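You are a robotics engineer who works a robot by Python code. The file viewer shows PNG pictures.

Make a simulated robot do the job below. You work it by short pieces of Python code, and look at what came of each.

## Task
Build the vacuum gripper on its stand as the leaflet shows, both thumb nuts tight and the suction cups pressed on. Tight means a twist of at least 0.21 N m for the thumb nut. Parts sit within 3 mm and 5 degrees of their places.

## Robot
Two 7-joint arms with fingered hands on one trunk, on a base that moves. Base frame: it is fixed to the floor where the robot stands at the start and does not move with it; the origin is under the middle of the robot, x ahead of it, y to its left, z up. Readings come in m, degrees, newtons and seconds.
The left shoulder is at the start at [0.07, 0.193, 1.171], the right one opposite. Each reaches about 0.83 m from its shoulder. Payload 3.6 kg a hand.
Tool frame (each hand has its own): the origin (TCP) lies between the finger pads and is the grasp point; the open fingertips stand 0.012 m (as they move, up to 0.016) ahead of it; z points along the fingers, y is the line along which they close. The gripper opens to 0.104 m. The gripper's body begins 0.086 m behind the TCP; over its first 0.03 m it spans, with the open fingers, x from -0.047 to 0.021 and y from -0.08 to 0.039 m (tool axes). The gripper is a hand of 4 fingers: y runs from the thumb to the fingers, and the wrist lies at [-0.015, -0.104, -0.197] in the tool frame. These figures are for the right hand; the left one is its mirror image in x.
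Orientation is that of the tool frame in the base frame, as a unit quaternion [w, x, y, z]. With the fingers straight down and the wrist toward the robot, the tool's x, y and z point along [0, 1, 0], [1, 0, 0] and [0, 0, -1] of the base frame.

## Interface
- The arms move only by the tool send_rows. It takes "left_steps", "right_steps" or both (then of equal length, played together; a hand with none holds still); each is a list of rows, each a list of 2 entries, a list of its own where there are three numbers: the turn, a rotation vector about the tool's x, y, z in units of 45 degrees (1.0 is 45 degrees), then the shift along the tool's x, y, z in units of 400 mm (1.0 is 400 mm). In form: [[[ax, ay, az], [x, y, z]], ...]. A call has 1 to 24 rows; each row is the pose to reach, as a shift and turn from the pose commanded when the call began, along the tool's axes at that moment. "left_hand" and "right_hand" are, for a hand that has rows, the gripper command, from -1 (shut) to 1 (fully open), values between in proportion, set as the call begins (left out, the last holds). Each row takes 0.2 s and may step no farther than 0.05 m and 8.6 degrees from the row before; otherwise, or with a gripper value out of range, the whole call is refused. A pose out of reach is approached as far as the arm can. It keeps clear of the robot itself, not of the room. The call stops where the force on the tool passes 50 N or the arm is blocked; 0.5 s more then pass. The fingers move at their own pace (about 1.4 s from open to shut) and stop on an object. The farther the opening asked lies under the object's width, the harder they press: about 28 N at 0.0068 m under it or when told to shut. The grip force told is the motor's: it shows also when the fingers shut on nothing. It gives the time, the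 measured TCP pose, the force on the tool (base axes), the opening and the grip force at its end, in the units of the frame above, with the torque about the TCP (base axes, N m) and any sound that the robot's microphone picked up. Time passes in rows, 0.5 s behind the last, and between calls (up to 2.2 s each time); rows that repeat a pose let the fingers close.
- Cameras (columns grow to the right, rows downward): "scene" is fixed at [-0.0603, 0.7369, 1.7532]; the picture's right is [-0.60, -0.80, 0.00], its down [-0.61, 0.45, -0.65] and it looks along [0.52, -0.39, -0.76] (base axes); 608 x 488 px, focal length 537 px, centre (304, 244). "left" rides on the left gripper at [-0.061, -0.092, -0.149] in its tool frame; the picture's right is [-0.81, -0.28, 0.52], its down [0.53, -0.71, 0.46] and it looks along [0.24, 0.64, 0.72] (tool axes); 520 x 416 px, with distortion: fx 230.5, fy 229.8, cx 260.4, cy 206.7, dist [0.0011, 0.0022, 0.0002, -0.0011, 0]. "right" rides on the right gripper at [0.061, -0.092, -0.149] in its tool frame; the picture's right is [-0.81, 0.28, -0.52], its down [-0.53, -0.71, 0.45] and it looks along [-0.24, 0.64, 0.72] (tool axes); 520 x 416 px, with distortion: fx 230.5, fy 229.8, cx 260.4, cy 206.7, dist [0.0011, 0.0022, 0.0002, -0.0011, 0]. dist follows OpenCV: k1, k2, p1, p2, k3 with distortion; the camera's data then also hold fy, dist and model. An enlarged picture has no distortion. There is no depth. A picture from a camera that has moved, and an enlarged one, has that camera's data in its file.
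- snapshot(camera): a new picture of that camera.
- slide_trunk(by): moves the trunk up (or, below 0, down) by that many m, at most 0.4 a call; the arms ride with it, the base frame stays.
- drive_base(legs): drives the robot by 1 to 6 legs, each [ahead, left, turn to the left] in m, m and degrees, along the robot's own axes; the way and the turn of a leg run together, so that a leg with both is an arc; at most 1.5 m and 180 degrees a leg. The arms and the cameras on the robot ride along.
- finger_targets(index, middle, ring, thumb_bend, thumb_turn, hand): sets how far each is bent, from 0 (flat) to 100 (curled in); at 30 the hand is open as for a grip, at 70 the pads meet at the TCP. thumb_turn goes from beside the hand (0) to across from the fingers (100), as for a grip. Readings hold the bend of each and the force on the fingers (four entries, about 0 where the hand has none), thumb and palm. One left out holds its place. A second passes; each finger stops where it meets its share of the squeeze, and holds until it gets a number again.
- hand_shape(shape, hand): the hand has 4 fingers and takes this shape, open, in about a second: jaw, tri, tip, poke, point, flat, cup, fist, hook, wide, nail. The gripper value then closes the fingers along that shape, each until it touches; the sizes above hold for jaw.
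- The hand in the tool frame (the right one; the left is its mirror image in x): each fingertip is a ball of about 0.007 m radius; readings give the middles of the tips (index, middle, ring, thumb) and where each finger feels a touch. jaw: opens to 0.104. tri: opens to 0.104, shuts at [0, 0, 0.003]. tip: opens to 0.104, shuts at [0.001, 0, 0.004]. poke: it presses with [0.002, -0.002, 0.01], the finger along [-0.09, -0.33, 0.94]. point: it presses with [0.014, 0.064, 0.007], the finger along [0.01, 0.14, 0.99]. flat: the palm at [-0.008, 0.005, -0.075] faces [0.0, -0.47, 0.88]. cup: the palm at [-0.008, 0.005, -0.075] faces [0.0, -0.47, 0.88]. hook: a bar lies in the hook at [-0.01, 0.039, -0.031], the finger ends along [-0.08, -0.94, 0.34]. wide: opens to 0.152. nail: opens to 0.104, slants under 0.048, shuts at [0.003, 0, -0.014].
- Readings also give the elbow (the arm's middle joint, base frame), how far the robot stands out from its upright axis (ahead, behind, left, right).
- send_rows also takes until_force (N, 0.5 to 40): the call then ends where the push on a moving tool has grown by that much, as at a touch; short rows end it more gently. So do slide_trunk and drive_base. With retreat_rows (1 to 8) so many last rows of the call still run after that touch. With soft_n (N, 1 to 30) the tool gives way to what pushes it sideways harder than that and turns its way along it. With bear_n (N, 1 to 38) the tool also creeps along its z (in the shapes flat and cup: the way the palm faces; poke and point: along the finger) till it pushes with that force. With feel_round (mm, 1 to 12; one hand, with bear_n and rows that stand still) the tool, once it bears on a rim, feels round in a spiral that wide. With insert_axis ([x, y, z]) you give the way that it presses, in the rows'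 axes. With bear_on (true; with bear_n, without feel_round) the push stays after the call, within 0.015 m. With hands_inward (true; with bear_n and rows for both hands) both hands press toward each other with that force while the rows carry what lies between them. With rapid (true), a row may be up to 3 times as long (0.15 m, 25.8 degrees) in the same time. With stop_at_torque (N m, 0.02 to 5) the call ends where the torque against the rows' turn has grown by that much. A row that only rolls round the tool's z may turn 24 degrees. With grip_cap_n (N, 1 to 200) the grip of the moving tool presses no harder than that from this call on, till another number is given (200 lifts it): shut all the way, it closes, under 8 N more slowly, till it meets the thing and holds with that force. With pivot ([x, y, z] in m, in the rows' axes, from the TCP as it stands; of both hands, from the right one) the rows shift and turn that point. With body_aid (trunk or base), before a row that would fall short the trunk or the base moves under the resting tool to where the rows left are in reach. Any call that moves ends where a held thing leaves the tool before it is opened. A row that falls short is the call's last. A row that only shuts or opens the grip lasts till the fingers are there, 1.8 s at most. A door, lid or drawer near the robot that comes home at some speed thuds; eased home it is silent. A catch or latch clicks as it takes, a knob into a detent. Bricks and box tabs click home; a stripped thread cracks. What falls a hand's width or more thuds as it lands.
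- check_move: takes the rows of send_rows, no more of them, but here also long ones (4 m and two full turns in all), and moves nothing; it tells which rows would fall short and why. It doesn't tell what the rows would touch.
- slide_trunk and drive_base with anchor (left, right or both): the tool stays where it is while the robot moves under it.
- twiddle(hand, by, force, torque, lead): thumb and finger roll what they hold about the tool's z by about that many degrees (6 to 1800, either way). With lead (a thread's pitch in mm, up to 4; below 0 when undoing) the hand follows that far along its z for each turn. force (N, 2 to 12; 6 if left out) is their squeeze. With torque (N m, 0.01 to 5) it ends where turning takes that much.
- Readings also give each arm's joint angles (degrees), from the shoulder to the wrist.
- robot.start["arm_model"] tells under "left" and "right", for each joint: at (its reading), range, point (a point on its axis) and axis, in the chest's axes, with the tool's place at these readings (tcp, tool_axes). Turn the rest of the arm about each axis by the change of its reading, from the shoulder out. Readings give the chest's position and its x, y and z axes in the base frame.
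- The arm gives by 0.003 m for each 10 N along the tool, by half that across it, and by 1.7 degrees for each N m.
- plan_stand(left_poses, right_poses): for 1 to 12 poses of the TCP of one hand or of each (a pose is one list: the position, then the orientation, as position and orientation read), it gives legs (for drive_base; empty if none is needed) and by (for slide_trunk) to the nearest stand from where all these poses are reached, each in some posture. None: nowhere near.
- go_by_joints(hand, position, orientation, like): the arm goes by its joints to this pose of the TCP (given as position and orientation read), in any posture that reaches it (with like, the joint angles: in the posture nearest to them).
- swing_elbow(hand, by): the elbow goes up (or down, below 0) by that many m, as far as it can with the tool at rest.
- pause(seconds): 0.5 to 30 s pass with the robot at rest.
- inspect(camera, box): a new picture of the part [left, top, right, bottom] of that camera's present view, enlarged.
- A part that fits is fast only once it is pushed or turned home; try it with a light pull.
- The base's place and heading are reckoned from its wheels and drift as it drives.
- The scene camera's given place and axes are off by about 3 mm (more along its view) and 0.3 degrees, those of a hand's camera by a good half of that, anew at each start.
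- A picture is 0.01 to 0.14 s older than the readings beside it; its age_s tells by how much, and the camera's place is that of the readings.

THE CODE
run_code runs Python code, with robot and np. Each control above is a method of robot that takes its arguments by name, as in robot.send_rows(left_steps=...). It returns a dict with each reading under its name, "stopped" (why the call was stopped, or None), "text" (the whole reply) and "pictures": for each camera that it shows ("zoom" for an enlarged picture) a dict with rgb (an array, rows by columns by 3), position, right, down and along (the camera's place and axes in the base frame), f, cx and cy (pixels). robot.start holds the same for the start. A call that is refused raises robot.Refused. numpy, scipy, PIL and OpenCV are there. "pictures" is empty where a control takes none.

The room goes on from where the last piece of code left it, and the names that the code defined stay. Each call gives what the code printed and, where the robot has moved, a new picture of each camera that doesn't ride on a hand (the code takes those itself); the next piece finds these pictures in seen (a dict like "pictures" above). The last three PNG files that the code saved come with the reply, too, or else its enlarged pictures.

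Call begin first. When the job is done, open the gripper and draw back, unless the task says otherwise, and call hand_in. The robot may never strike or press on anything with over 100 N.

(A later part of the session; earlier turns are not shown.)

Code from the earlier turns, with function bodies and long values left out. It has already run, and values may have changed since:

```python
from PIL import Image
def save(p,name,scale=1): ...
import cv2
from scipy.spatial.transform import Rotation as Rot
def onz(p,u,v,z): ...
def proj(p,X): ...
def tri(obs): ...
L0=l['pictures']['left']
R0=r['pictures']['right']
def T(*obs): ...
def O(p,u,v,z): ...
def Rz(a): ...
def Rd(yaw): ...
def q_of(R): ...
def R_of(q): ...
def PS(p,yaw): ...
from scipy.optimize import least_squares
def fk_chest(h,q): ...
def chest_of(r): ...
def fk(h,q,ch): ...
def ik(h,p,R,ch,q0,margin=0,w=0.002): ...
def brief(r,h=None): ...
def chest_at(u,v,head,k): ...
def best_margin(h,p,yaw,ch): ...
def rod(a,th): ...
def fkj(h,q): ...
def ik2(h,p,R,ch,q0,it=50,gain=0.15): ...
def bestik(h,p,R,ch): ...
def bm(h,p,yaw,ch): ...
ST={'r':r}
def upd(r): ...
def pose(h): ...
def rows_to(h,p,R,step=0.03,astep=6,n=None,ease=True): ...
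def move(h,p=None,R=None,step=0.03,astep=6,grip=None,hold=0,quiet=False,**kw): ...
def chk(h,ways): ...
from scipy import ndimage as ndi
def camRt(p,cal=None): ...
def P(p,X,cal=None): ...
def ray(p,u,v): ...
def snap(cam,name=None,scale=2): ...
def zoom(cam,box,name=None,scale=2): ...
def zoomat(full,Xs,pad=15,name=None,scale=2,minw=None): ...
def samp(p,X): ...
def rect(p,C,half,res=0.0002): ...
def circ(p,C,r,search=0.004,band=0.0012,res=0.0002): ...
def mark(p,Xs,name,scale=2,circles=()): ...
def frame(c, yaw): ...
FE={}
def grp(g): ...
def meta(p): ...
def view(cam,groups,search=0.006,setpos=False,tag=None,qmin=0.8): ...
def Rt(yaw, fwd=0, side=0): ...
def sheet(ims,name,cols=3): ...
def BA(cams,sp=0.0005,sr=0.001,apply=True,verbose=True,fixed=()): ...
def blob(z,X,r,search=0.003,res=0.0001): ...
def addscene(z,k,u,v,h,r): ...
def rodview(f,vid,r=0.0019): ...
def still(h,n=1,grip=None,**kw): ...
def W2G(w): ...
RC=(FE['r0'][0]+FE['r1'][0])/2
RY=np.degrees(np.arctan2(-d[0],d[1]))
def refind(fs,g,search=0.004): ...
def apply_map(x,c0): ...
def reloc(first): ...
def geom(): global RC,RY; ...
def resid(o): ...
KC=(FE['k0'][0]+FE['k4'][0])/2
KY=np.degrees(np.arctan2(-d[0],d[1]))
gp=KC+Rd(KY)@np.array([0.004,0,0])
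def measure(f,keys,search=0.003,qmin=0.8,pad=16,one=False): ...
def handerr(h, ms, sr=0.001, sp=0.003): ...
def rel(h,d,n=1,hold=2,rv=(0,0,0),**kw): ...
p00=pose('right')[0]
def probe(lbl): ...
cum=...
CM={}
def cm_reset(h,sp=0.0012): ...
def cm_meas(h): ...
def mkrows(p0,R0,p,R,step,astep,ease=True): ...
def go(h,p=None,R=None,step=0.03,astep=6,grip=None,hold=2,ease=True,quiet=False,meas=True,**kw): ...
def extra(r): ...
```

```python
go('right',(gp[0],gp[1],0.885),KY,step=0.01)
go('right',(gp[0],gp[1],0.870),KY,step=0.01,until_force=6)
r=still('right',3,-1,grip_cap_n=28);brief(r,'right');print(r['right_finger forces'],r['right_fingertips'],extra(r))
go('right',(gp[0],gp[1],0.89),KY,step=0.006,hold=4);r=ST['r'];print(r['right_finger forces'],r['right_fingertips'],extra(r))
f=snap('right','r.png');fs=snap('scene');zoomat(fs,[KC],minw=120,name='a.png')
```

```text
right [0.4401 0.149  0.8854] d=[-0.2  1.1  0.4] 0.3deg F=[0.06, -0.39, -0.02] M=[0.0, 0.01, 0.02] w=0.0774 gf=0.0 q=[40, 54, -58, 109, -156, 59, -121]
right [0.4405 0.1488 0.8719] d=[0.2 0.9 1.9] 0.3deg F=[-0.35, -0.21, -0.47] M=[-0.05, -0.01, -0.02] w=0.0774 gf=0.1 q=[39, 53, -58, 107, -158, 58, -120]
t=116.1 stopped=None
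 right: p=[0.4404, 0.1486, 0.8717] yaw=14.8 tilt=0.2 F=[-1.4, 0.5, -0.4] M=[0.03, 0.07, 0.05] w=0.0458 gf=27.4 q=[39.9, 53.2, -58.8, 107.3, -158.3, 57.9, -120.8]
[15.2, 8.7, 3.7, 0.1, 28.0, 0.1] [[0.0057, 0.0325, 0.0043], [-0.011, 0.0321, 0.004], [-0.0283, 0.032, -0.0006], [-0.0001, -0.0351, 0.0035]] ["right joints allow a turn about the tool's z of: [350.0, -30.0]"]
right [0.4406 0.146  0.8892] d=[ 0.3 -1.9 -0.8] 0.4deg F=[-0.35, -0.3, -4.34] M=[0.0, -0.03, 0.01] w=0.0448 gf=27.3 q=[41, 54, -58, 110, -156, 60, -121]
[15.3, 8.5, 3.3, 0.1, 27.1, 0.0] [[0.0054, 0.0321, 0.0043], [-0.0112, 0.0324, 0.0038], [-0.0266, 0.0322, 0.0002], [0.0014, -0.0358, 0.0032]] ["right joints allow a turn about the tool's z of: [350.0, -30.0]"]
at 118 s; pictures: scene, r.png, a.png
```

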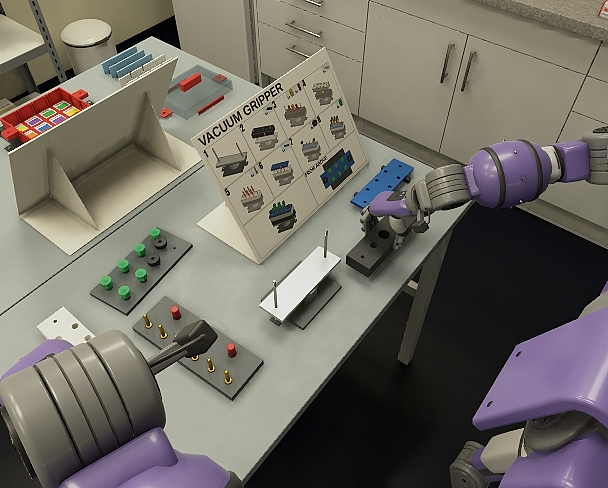

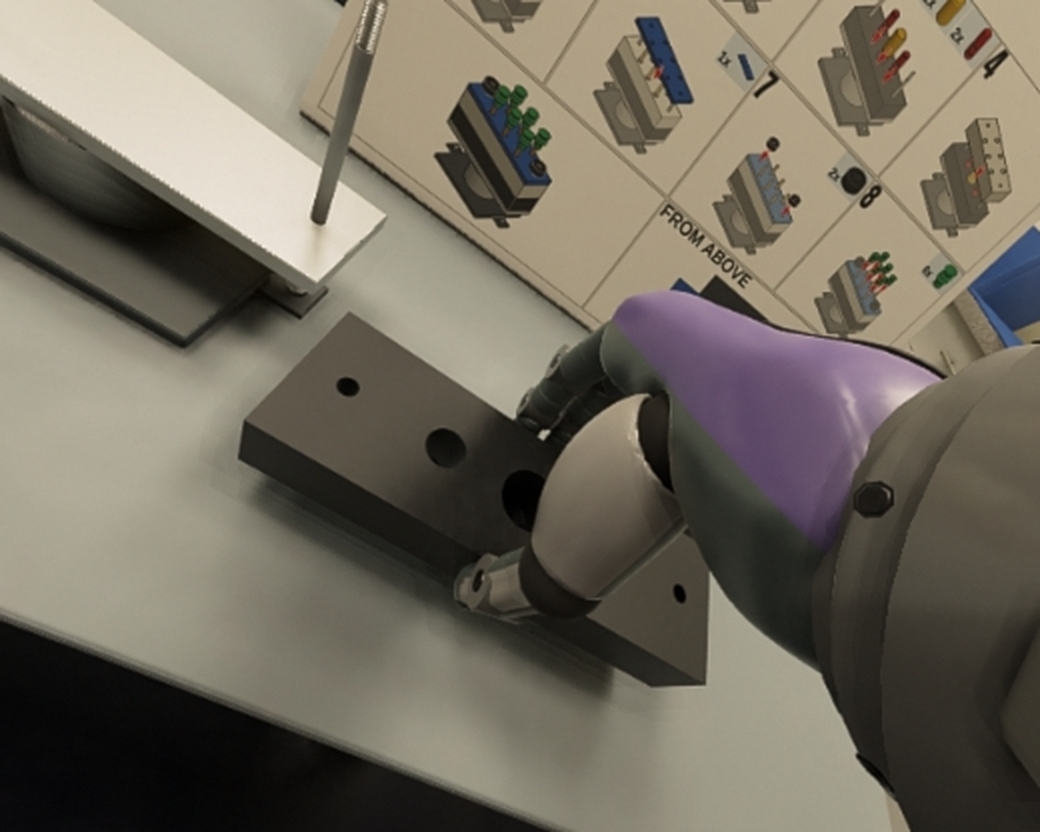

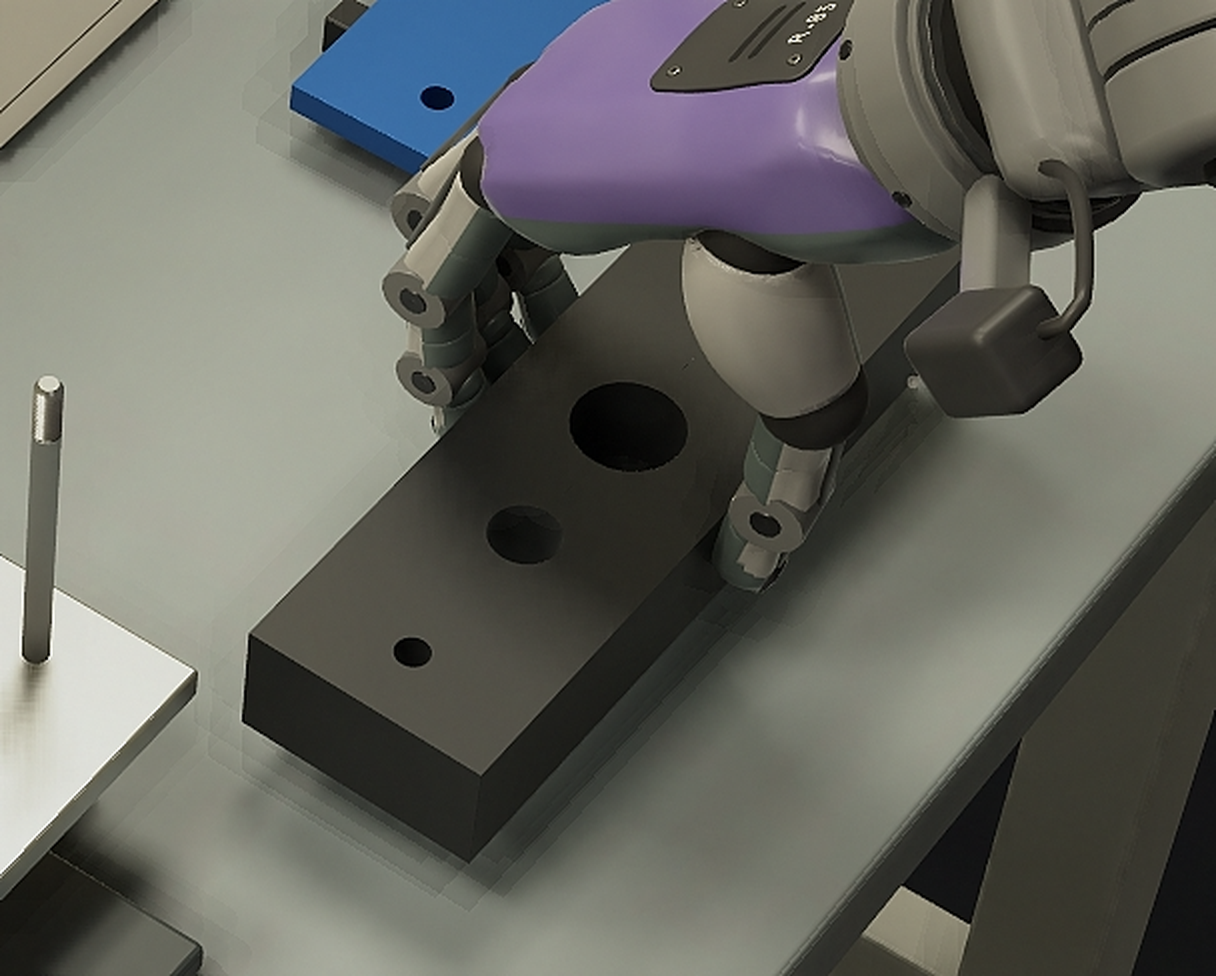

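```python
# part frame: x across (short), y along (long), z up, origin = centre of the top face
def box_model(L,Wd,Ht,circles,step=0.003):
    def pts(camp):
        Pt=[];Tn=[]
        def seg(a,b):
            a=np.array(a,float);b=np.array(b,float);l=np.linalg.norm(b-a);n=max(2,int(l/step))
            for s in np.linspace(0.0015/l,1-0.0015/l,n): Pt.append(a+s*(b-a));Tn.append((b-a)/l)
        x,y=Wd/2,L/2
        cs=[(x,y),(-x,y),(-x,-y),(x,-y)];vis=[camp[1]>y,camp[0]<-x,camp[1]<-y,camp[0]>x]
        for i in range(4):
            a,b=cs[i],cs[(i+1)%4];seg((*a,0),(*b,0))
            if vis[i]: seg((*a,-Ht),(*b,-Ht))
            if (vis[i] or vis[i-1]) and Ht>0.01: seg((*a,0),(*a,-Ht))
        for cx,cy,r in circles:
            for t in np.linspace(0,2*np.pi,24,endpoint=False): Pt.append(np.array([cx+r*np.cos(t),cy+r*np.sin(t),0]));Tn.append(np.array([-np.sin(t),np.cos(t),0]))
        return np.array(Pt),np.array(Tn)
    return pts
def edges(z,X,Tw,band):
    uv=P(z,X);t=P(z,X+Tw*1e-4)-uv;t/=np.linalg.norm(t,axis=1)[:,None]+1e-12;n=np.c_[-t[:,1],t[:,0]]
    sc=z['f']/((X-camRt(z)[1])@camRt(z)[0][:,2])   # px per m
    b=max(2.5,band*np.median(sc));s=np.arange(-b,b+0.01,0.25)
    im=np.log(np.asarray(z['rgb']).astype(np.float32)+20);H,W=im.shape[:2];pr=0
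    for o in(-1.5,0,1.5):
        q=uv[:,None,:]+n[:,None,:]*s[None,:,None]+t[:,None,:]*o-0.5
        pr=pr+np.stack([ndi.map_coordinates(im[...,c],[q[...,1],q[...,0]],order=1,cval=np.nan) for c in range(3)],-1)/3
    pr=np.exp(pr*0.5)
    g=np.linalg.norm(ndi.gaussian_filter1d(pr,2,axis=1,order=1),axis=2);ok=~np.isnan(g).any(1);g=np.nan_to_num(g)
    gw=g*np.exp(-(s/b)**2*0.7);k=gw.argmax(1);w=g[np.arange(len(k)),k];ok&=(w>0.03)&(k>0)&(k<len(s)-1)
    return uv+n*s[k][:,None],n,sc,ok
def fitpose(zs_,model,p,R,bands=(0.003,0.002,0.001,0.0006),name=None,pri=(0.1,0.02),quiet=False):
    p=np.array(p,float);R=np.array(R)
    for band in bands:
        D=[]
        for z in zs_:
            Pt,Tn=model(R.T@(camRt(z)[1]-p));e,n,sc,ok=edges(z,Pt@R.T+p,Tn@R.T,band);D.append((z,Pt[ok],e[ok],n[ok],sc[ok]))
        def f(x):
            Rn=Rot.from_rotvec(x[:3]).as_matrix()@R
            return np.concatenate([((P(z,Pt@Rn.T+p+x[3:])-e)*n).sum(1)/sc/(band*0.12) for z,Pt,e,n,sc in D]+[x[:3]/pri[0],x[3:]/pri[1]])
        s=least_squares(f,np.zeros(6),x_scale=[1e-2]*3+[1e-3]*3,loss='cauchy')
        R=Rot.from_rotvec(s.x[:3]).as_matrix()@R;p=p+s.x[3:]
    rs=s.fun[:-6]*band*0.12;inl=np.abs(rs)<0.00015
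    if not quiet: print(f'fit: {inl.sum()}/{len(rs)} inliers, rms {np.sqrt(np.mean(rs[inl]**2))*1000:.3f} mm')
    if name:
        ims=[]
        for z in zs_:
            im=cv2.resize(np.asarray(z['rgb']).astype(np.uint8),None,fx=2,fy=2,interpolation=cv2.INTER_CUBIC)
            Pt,_=model(R.T@(camRt(z)[1]-p))
            for u,v in P(z,Pt@R.T+p)*2-0.5: cv2.circle(im,(int(u*16),int(v*16)),20,(255,0,255),-1,cv2.LINE_AA,4)
            ims.append(im)
        sheet(ims,name,2)
    return p,R
def ypr(R): 
    y,p_,r_=Rot.from_matrix(R).as_euler('ZYX',degrees=True); return f'yaw {y:.2f} about-long {p_:.2f} about-short {r_:.2f}'
KM=box_model(0.19,0.058,0.03,[(0,-0.078,0.00387),(0,-0.038,0.00797),(0,0,0.01247),(0,0.038,0.00797),(0,0.078,0.00387)])
def corners(p,R,L=0.19,Wd=0.058,Ht=0.03): return [p+R@np.array([a*Wd/2,b*L/2,-c*Ht]) for a in(-1,1) for b in (-1,1) for c in (0,1)]
pt,Rt_=pose('right');p0=KC+[-0.001,-0.002,0.0175]
zh=zoomat(f,corners(p0,Rz(KY)),pad=8);zsn=zoomat(fs,corners(p0,Rz(KY)),pad=4)
ph,Rh=fitpose([zh],KM,p0,Rz(KY),name='a.png');print(ph,ypr(Rh))
ps,Rs=fitpose([zsn],KM,ph,Rh,name='b.png');print(ps,ypr(Rs))
print('in tool',Rt_.T@(ph-pt),ypr(Rd(0)@Rt_.T@Rh))
```

```text
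fit: 271/298 inliers, rms 0.049 mm
[0.44   0.1431 0.8991] yaw 13.37 about-long -0.10 about-short -1.13
fit: 260/322 inliers, rms 0.043 mm
[0.4409 0.1415 0.8982] yaw 13.28 about-long -0.04 about-short -1.12
in tool [-0.0028 -0.0013 -0.0099] yaw -1.26 about-long -0.22 about-short -0.73
at 118 s; pictures: a.png, b.png
```

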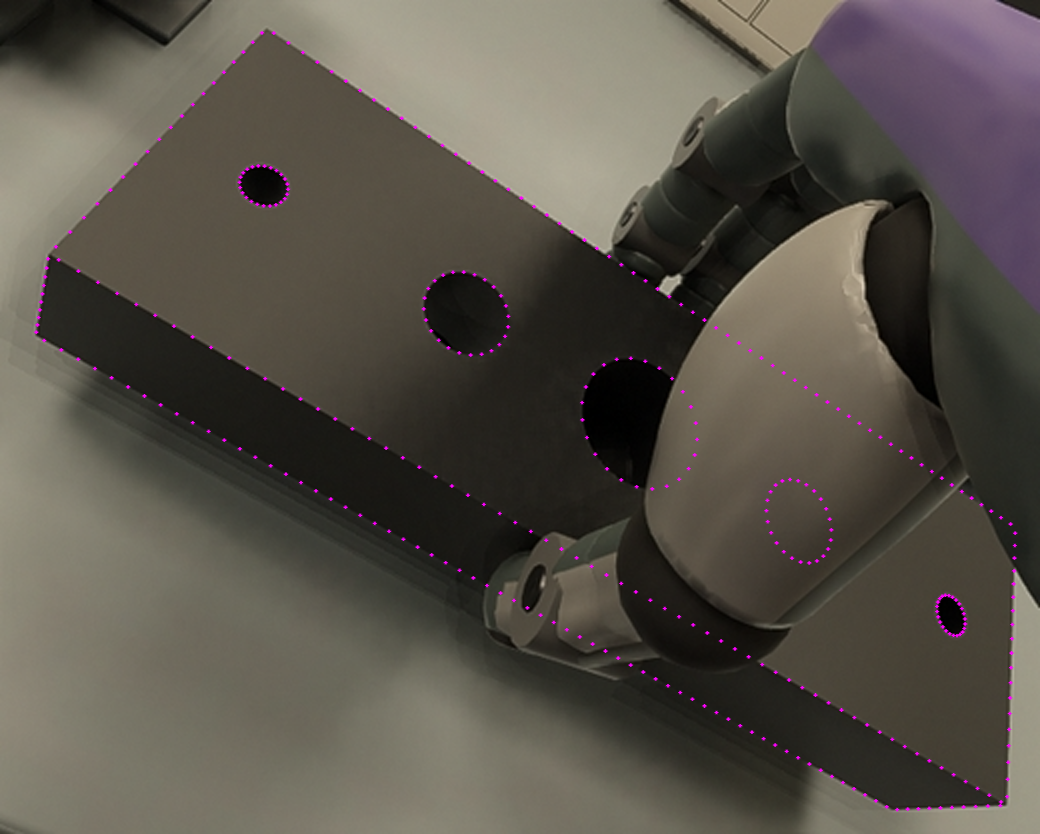

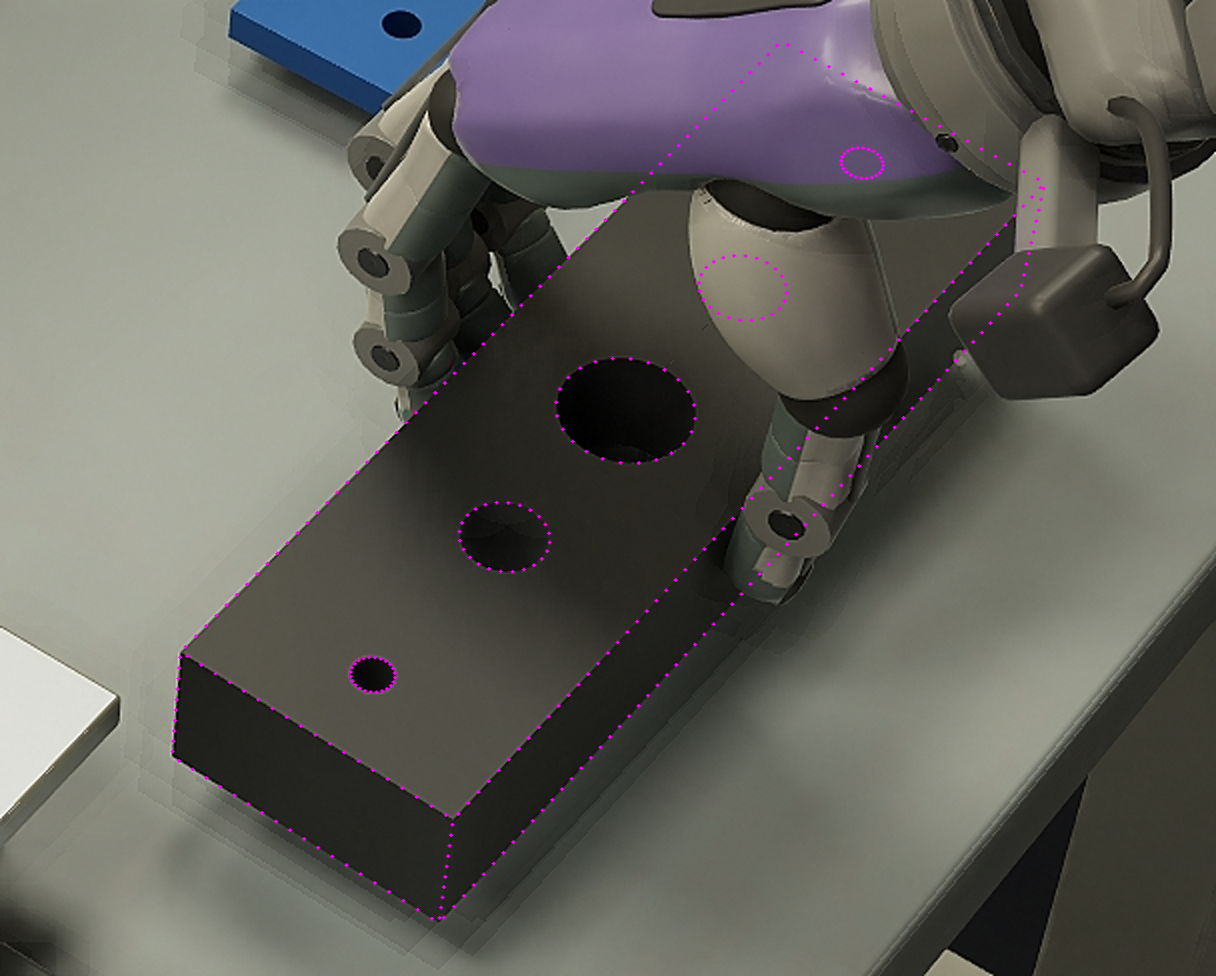

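```python
HELD={}
def sethold(h,ph,Rh):
    pt,Rt_=pose(h);HELD[h]=(Rt_.T@(ph-pt),Rt_.T@Rh)
def toolfor(h,p,R):
    o,Ro=HELD[h];Rt_=R@Ro.T;return np.array(p)-Rt_@o,Rt_
def heldpose(h):
    pt,Rt_=pose(h);o,Ro=HELD[h];return pt+Rt_@o,Rt_@Ro
def refit(h,model,Ht=0.03,name=None,f=None):
    f=f or snap(h);p,R=heldpose(h);z=zoomat(f,corners(p,R,Ht=Ht),pad=8);p1,R1=fitpose([z],model,p,R,name=name)
    print(' slip',((p1-p)*1000).round(2),np.degrees(Rot.from_matrix(R1@R.T).as_rotvec()).round(2));sethold(h,p1,R1);return f,p1,R1
def scenefit(p,R,model,Ht=0.03,name=None):
    fs=snap('scene');z=zoomat(fs,corners(p,R,Ht=Ht),pad=4);return fitpose([z],model,p,R,name=name)
sethold('right',ph,Rh)
go('right',*toolfor('right',(KC[0]+0.01,KC[1]-0.01,1.06),Rz(RY)),step=0.02)
go('right',*toolfor('right',(RC[0],RC[1],1.065),Rz(RY)),step=0.02)
f,ph,Rh=refit('right',KM);save(f,'r.png',2)
ms=measure(f,['r0','r1']);print([m[1] for m in ms])
if ms: x,e=handerr('right',ms);print('hand err',np.degrees(x[:3]),x[3:]*1000,e)
ps,Rs=scenefit(ph,Rh,KM,name='b.png')
print('hand',(ph-RC)*1000,ypr(Rh));print('scene',(ps-RC)*1000,ypr(Rs),RY)
```

```text
right [0.4514 0.1362 1.0502] d=[-0.4 -0.9  0.1] 0.3deg F=[0.01, -0.33, -4.03] M=[0.05, 0.01, 0.0] w=0.0448 gf=28.4 q=[56, 62, -49, 121, -133, 75, -128]
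right [0.4491 0.359  1.0563] d=[0.2 0.7 1.2] 0.3deg F=[0.26, 0.17, -4.05] M=[0.0, -0.01, 0.01] w=0.0445 gf=28.1 q=[70, 22, -62, 102, -147, 93, -118]
fit: 265/299 inliers, rms 0.062 mm
 slip [ 2.43 -1.74 -0.92] [0.86 0.24 0.61]
[]
fit: 286/347 inliers, rms 0.037 mm
hand [ 2.6361 -1.0369 85.2832] yaw 15.52 about-long 0.19 about-short 0.86
scene [ 2.0628 -0.7686 84.3048] yaw 15.43 about-long 0.26 about-short 1.00 14.723788879106728
at 124 s; pictures: scene, r.png, b.png
```

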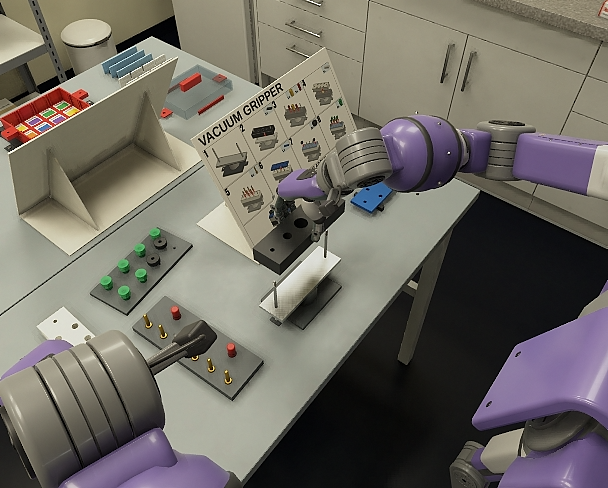

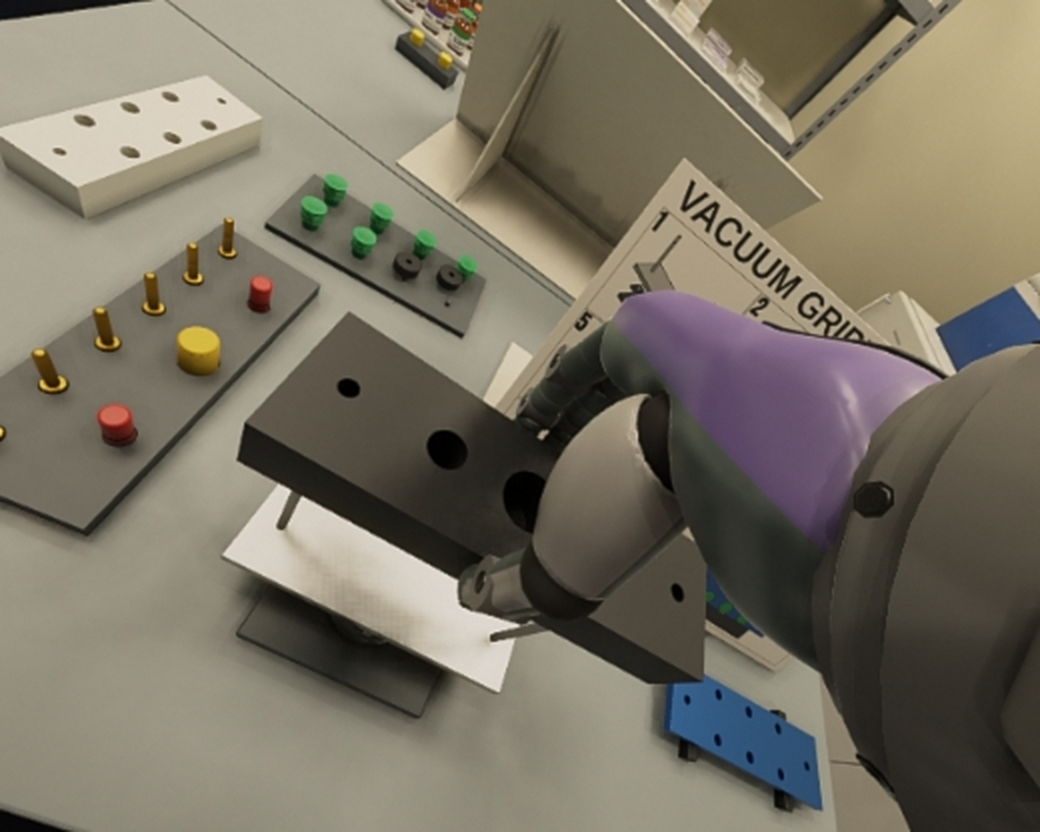

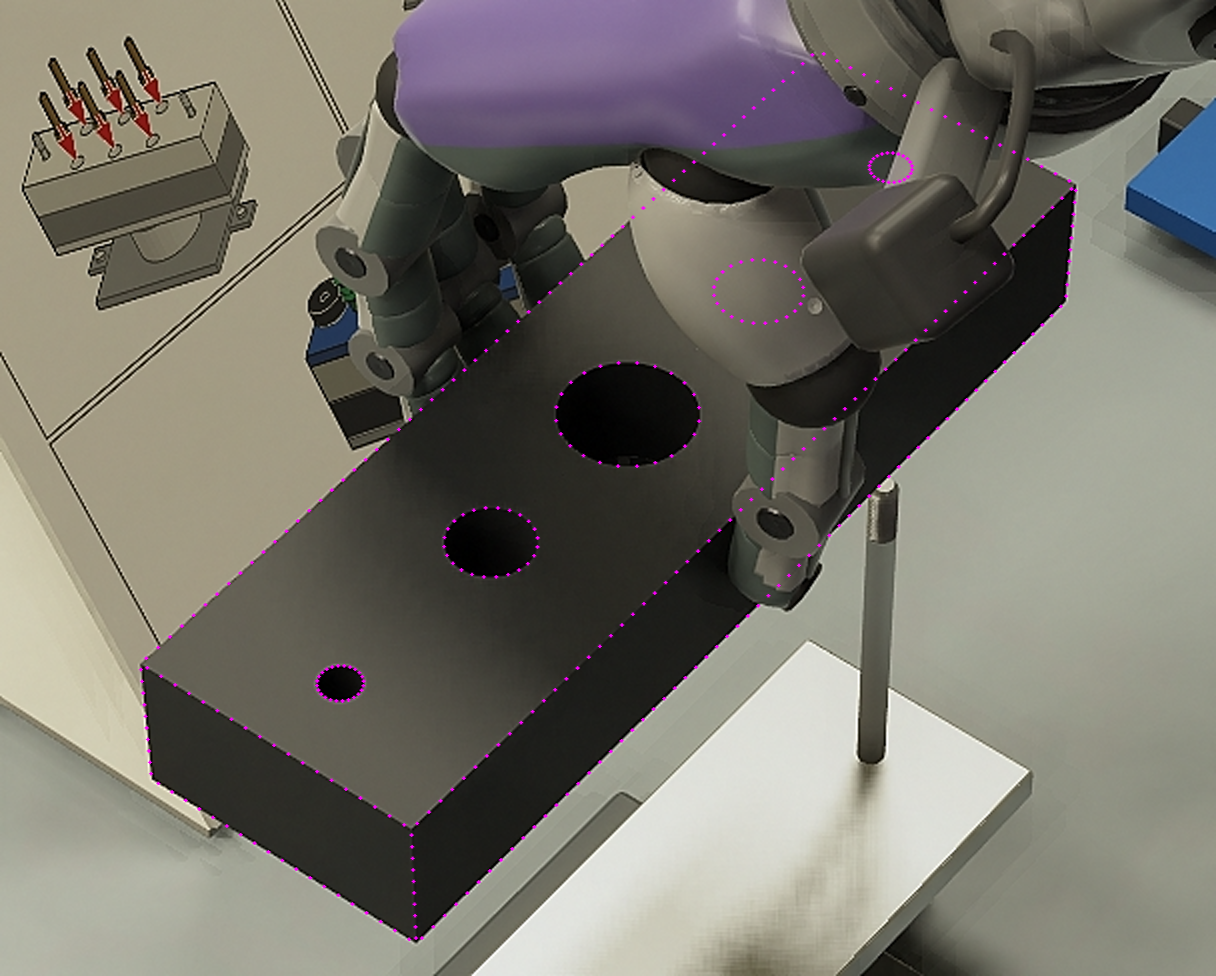

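```python
def rawcam(p):
    R=np.array([p['right'],p['down'],p['along']],float).T;u,_,vt=np.linalg.svd(R);return u@vt,np.array(p['position'],float)
r_old=ST['r'];r=upd(robot.pause(seconds=0.5))
print(r_old['right_position'],r_old['right_orientation'],r['right_position'],r['right_orientation'])
TC={}
for h,p_ in(('left',L0),('right',R0)):
    Rc,tc=rawcam(p_);Rt_=R_of(robot.start[h+'_orientation']);pt=np.array(robot.start[h+'_position'])
    a=(Rt_.T@Rc,Rt_.T@(tc-pt))
    Rc,tc=rawcam(snap(h));pt,Rt_=pose(h);b=(Rt_.T@Rc,Rt_.T@(tc-pt))
    print(h,a[1],b[1],np.degrees(Rot.from_matrix(a[0].T@b[0]).as_rotvec()))
    TC[h]=(Rot.from_matrix([a[0],b[0]]).mean().as_matrix(),(a[1]+b[1])/2)
def toolof(p):
    Rc,tc=rawcam(p);A,t=TC[p['cam']];Rt_=Rc@A.T;return tc-Rt_@t,Rt_
for nm,z_,p_,R_ in(('first',zh,None,None),('now',f,ph,Rh)):
    pt,Rt_=toolof(z_)
    if p_ is None: p_,R_=fitpose([zh],KM,p0,Rz(KY))
    print(nm,pt,Rt_.T@(p_-pt),ypr(Rd(0)@Rt_.T@R_))
```

```text
[0.4491, 0.359, 1.0563] [-0.007, 0.601, 0.8, 0.001] [0.4493, 0.3588, 1.0558] [-0.007, 0.601, 0.8, 0.001]
left [-0.062  -0.0921 -0.1487] [-0.0622 -0.0928 -0.1503] [-0.0295 -0.1125  0.1251]
right [ 0.0601 -0.092  -0.1502] [ 0.0598 -0.0909 -0.1498] [ 0.0823  0.0637 -0.038 ]
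fit: 271/298 inliers, rms 0.049 mm
first [0.4392 0.1473 0.8894] [-0.0043 -0.0004 -0.0097] yaw -1.36 about-long -0.27 about-short -0.78
now [0.4499 0.359  1.0561] [-0.0049 -0.0003 -0.0092] yaw -0.66 about-long -0.18 about-short 0.21
at 125 s; pictures: scene
```

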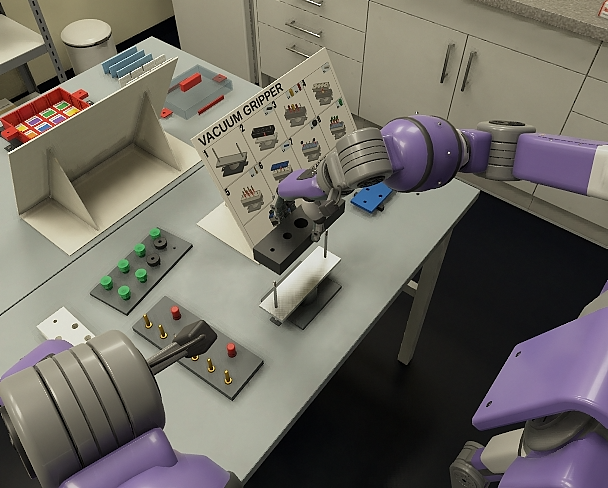

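```python
TC['right']=(TC['right'][0],np.array([0.061,-0.092,-0.1493]));TC['left']=(TC['left'][0],np.array([-0.061,-0.092,-0.1493]))
def refit(h,model,Ht=0.03,name=None,f=None,quiet=False):
    f=f or snap(h);pt,Rt_=toolof(f);o,Ro=HELD[h];p,R=pt+Rt_@o,Rt_@Ro
    z=zoomat(f,corners(p,R,Ht=Ht),pad=8);p1,R1=fitpose([z],model,p,R,name=name,quiet=quiet)
    print(' slip',((p1-p)*1000).round(2),np.degrees(Rot.from_matrix(R1@R.T).as_rotvec()).round(2));HELD[h]=(Rt_.T@(p1-pt),Rt_.T@R1)
    return f,p1+(pose(h)[0]-pt)/2,R1
def cm_true(h,p,R):
    c=CM[h];k=c['vp']/(c['vp']+0.0008**2);c['p']=c['p']+k*(p-c['p']);c['vp']*=1-k
    k=c['vr']/(c['vr']+0.15**2);c['R']=c['R']@Rot.from_rotvec(k*Rot.from_matrix(c['R'].T@R).as_rotvec()).as_matrix();c['vr']*=1-k
def holeerr(p,R,Ht=0.03):
    return [((p+R@np.array([0,s*0.078,-Ht])-FE[k][0])*1000).round(1).tolist() for s,k in((-1,'r0'),(1,'r1'))]
def align_block(h,model,ztops,Ht=0.03,usescene=True,Ry=None):
    Ry=Rz(RY) if Ry is None else Ry
    for zt in ztops:
        go(h,*toolfor(h,(RC[0],RC[1],zt),Ry),step=0.012,meas=False,quiet=True,hold=3)
        f,ph,Rh=refit(h,model,Ht,quiet=True);p,R=ph,Rh
        if usescene:
            fs=snap('scene');z=zoomat(fs,corners(p,R,Ht=Ht),pad=4);ps,Rs=fitpose([z],model,p,R,quiet=True)
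            a=ps-camRt(z)[1];a/=np.linalg.norm(a);p=ps+a*((ph-ps)@a)*0.6
            print('   hand-scene',((ph-ps)*1000).round(1),np.degrees(Rot.from_matrix(Rh@Rs.T).as_rotvec()).round(2))
        cm_true(h,*toolfor(h,p,R));print('  holes vs rods',holeerr(p,R,Ht),ypr(R))
refit('right',KM)
CM['right']['vp']=0.001**2
align_block('right',KM,[1.03,1.018,1.021,1.016])
```

```text
fit: 268/303 inliers, rms 0.060 mm
 slip [-1.68  0.84 -0.41] [ 0.05  0.02 -0.  ]
 slip [ 0.04  0.01 -0.03] [ 0.05  0.04 -0.02]
   hand-scene [-1.2  0.9  0.9] [-0.08 -0.05  0.21]
  holes vs rods [[1.2, -0.6, 19.8], [1.5, -0.6, 19.6]] yaw 14.65 about-long 0.05 about-short -0.08
 slip [-0.01 -0.01  0.02] [0.01 0.03 0.  ]
   hand-scene [-0.7 -0.4  1.2] [0.07 0.06 0.13]
  holes vs rods [[-0.1, -0.4, 7.4], [0.3, -0.4, 7.5]] yaw 14.57 about-long 0.07 about-short 0.06
 slip [-0.28  0.32  0.06] [-0.02  0.02 -0.83]
   hand-scene [-0.5 -0.   0.1] [-0.05 -0.05 -0.01]
  holes vs rods [[-1.8, 0.0, 9.9], [0.9, 0.7, 9.8]] yaw 13.71 about-long 0.04 about-short -0.04
 slip [-0.01 -0.01 -0.04] [ 0.01  0.01 -0.07]
   hand-scene [-1.2  0.1  1.6] [-0.13  0.    0.21]
  holes vs rods [[-0.5, 0.9, 6.4], [-0.6, 0.8, 6.3]] yaw 14.77 about-long 0.15 about-short -0.05
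at 129 s; pictures: scene, 352_zoom.png, 355_zoom.png, 357_zoom.png
```

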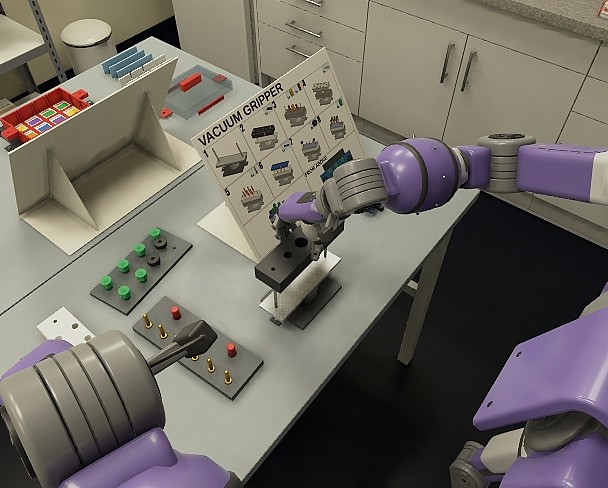

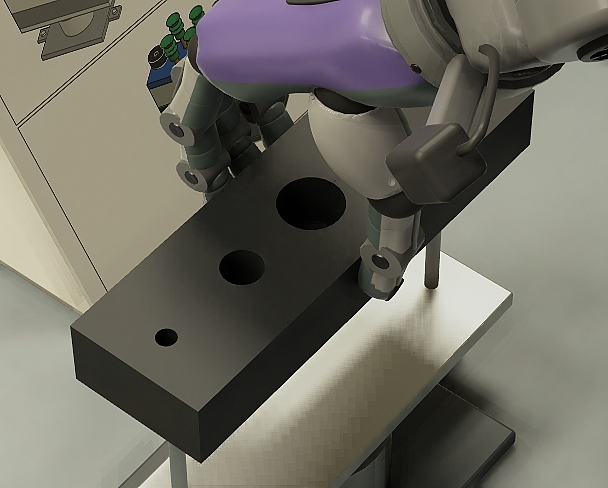

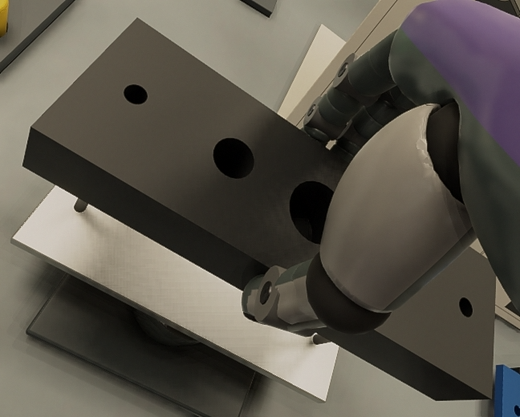

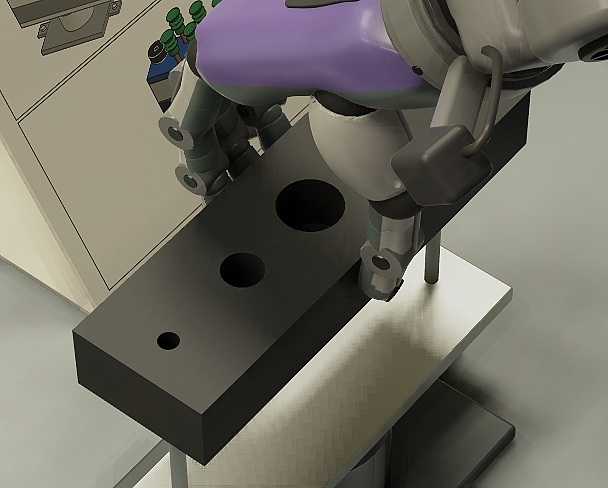

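```python
r=go('right',*toolfor('right',(RC[0],RC[1],0.998),Rz(RY)),step=0.002,ease=False,until_force=3,meas=False);print(extra(r))
f,ph,Rh=refit('right',KM);print(holeerr(ph,Rh),ypr(Rh))
ps,Rs=scenefit(ph,Rh,KM,name='b.png');print(holeerr(ps,Rs),ypr(Rs))
```

```text
right [0.4483 0.3592 0.9891] d=[-0.2  0.4 -0.3] 0.2deg F=[-0.52, -0.12, -4.23] M=[-0.02, 0.02, -0.04] w=0.0434 gf=27.5 q=[64, 22, -66, 98, -154, 85, -117]
["right joints allow a turn about the tool's z of: [110.0, -50.0]"]
fit: 263/297 inliers, rms 0.056 mm
 slip [-0.31 -0.08  0.05] [-1.13 -0.35  0.95]
[[1.6, 0.1, -10.2], [-0.6, -0.6, -13.4]] yaw 15.56 about-long -0.01 about-short -1.18
fit: 279/344 inliers, rms 0.041 mm
[[1.6, -0.6, -11.5], [-0.3, -1.2, -14.5]] yaw 15.45 about-long 0.04 about-short -1.10
at 132 s; pictures: scene, b.png
```

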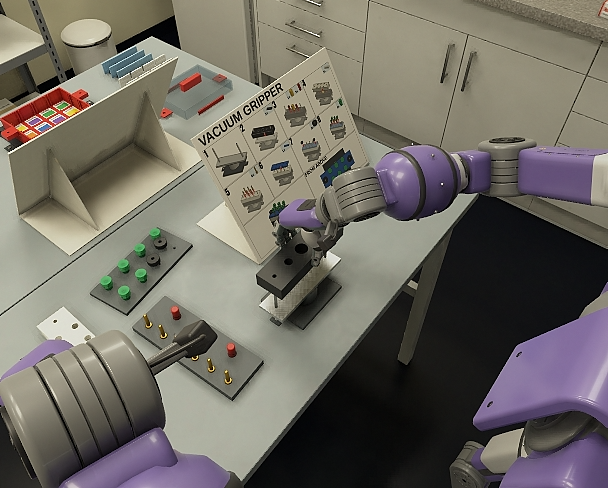

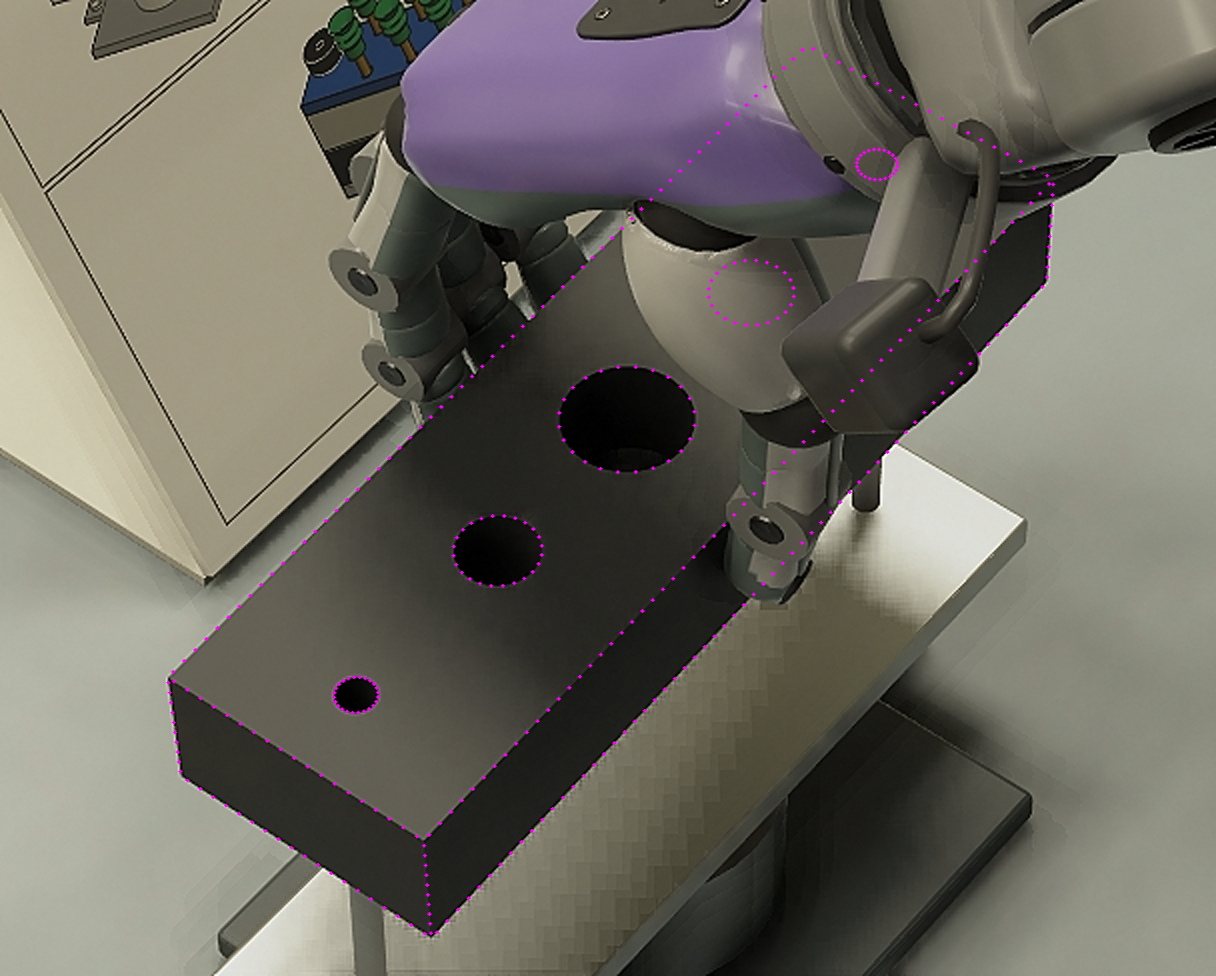

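```python
r=go('right',*toolfor('right',(RC[0],RC[1],0.965),Rz(RY+0.3)),step=0.004,ease=False,until_force=5,meas=False)
f,ph,Rh=refit('right',KM);print(holeerr(ph,Rh),ypr(Rh))
if not r['stopped']:
    r=go('right',*toolfor('right',(RC[0],RC[1],0.935),Rz(RY+0.3)),step=0.004,ease=False,until_force=5,meas=False)
    f,ph,Rh=refit('right',KM);print(holeerr(ph,Rh),ypr(Rh))
if not r['stopped']:
    r=go('right',*toolfor('right',(RC[0],RC[1],0.922),Rz(RY+0.3)),step=0.0015,ease=False,until_force=4,meas=False)
    f,ph,Rh=refit('right',KM);print(holeerr(ph,Rh),ypr(Rh))
ps,Rs=scenefit(ph,Rh,KM,name='b.png');print(ps,holeerr(ps,Rs),ypr(Rs))
```

```text
right [0.4482 0.3594 0.9813] d=[-0.6  0.4 24.9] 1.0deg F=[1.4, -0.6, -2.2] M=[0.13, 0.02, -0.04] w=0.0434 gf=28.1 q=[63, 22, -67, 98, -154, 84, -116] STOP: stopped in row 5 (right hand): the force on the tool changed by as much as was asked; the commanded pose now lies on the row's line, as far along as the tool got
fit: 271/303 inliers, rms 0.058 mm
 slip [ 0.36 -1.27 -0.11] [5.1  1.35 0.1 ]
[[0.0, 1.5, -26.2], [-1.7, 0.5, -13.9]] yaw 15.41 about-long -0.05 about-short 4.52
fit: 285/347 inliers, rms 0.041 mm
[0.4493 0.3531 0.9891] [[1.0, 0.7, -26.9], [-0.6, -0.3, -14.7]] yaw 15.36 about-long -0.12 about-short 4.47
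at 134 s; pictures: scene, b.png
```

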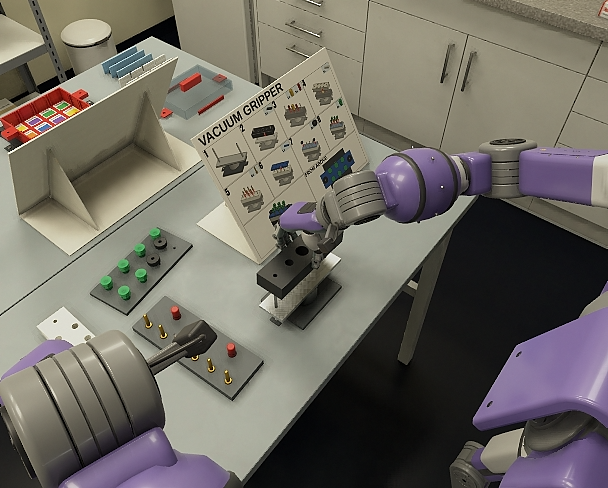

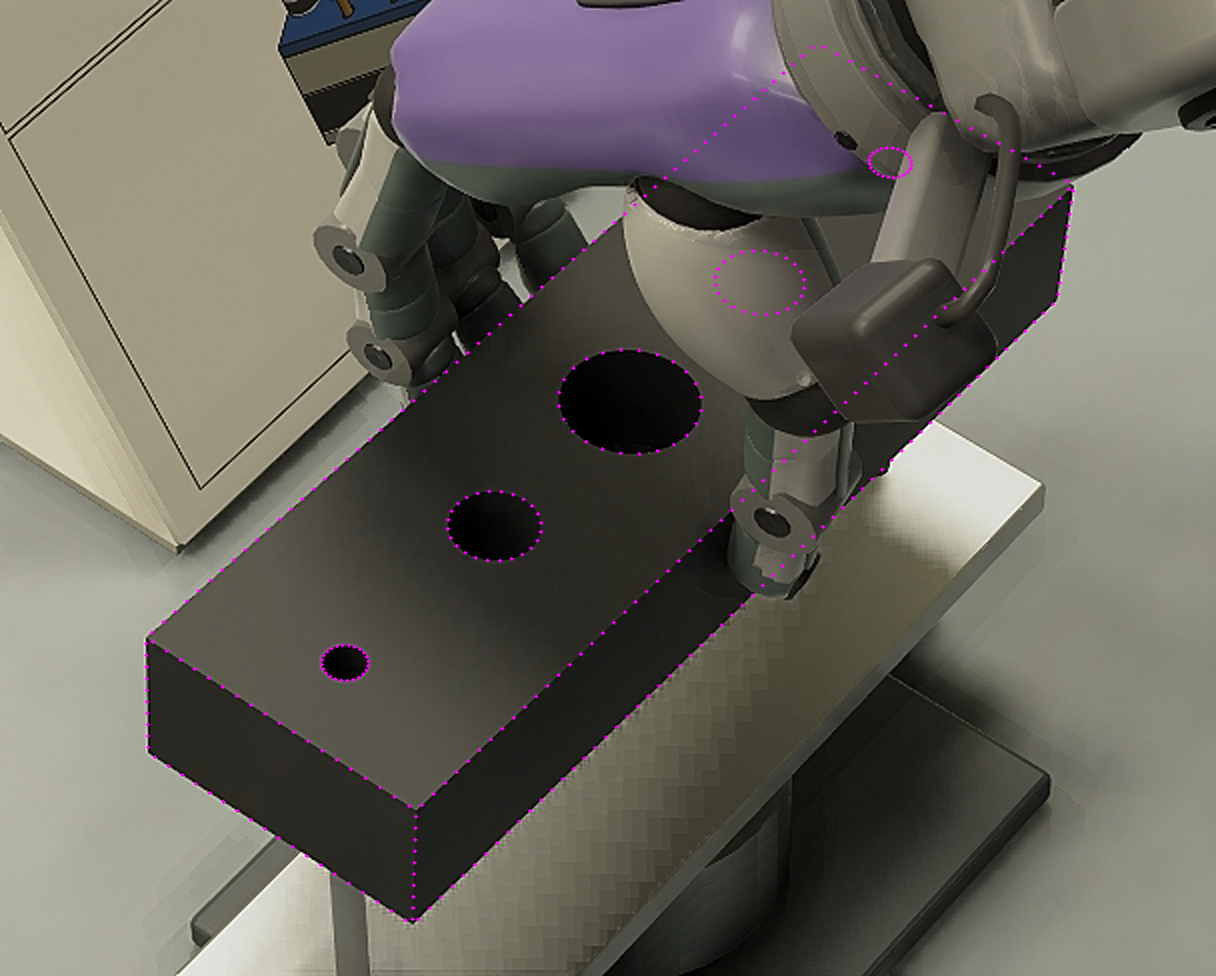

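```python
align_block('right',KM,[1.001,1.003,1.000])
print(ST['r']['right_mean force'],ST['r']['right_finger forces'],ST['r']['right_fingertips'])
fs=snap('scene');zoomat(fs,[FE['r1'][0]-[0,0,0.02]],name='a.png')
```

```text
slip [-0.34  0.87 -0.22] [-2.31 -0.58 -0.4 ]
   hand-scene [-0.7 -0.6  0.1] [-0.04 -0.05  0.08]
  holes vs rods [[0.2, -1.0, -7.5], [1.4, -0.9, -13.4]] yaw 14.29 about-long 0.21 about-short -2.16
 slip [ 0.01  0.03 -0.02] [-0.01 -0.01 -0.05]
   hand-scene [-0.7 -0.3  0. ] [-0.13 -0.09  0.1 ]
  holes vs rods [[1.2, -0.9, -6.6], [1.1, -1.0, -7.0]] yaw 14.76 about-long -0.03 about-short -0.14
 slip [-0.    0.01  0.01] [0.01 0.01 0.01]
   hand-scene [-0.7  0.7  0.7] [-0.06 -0.12  0.22]
  holes vs rods [[-0.3, 0.5, -9.6], [-0.7, 0.3, -9.8]] yaw 14.89 about-long -0.08 about-short -0.05
[0.02, 0.05, -4.26] [15.5, 8.2, 4.0, 0.0, 27.4, 0.1] [[0.0067, 0.0313, 0.0048], [-0.0113, 0.0308, 0.0044], [-0.0273, 0.0314, -0.0001], [0.0008, -0.0349, 0.003]]
at 137 s; pictures: scene, a.png
```

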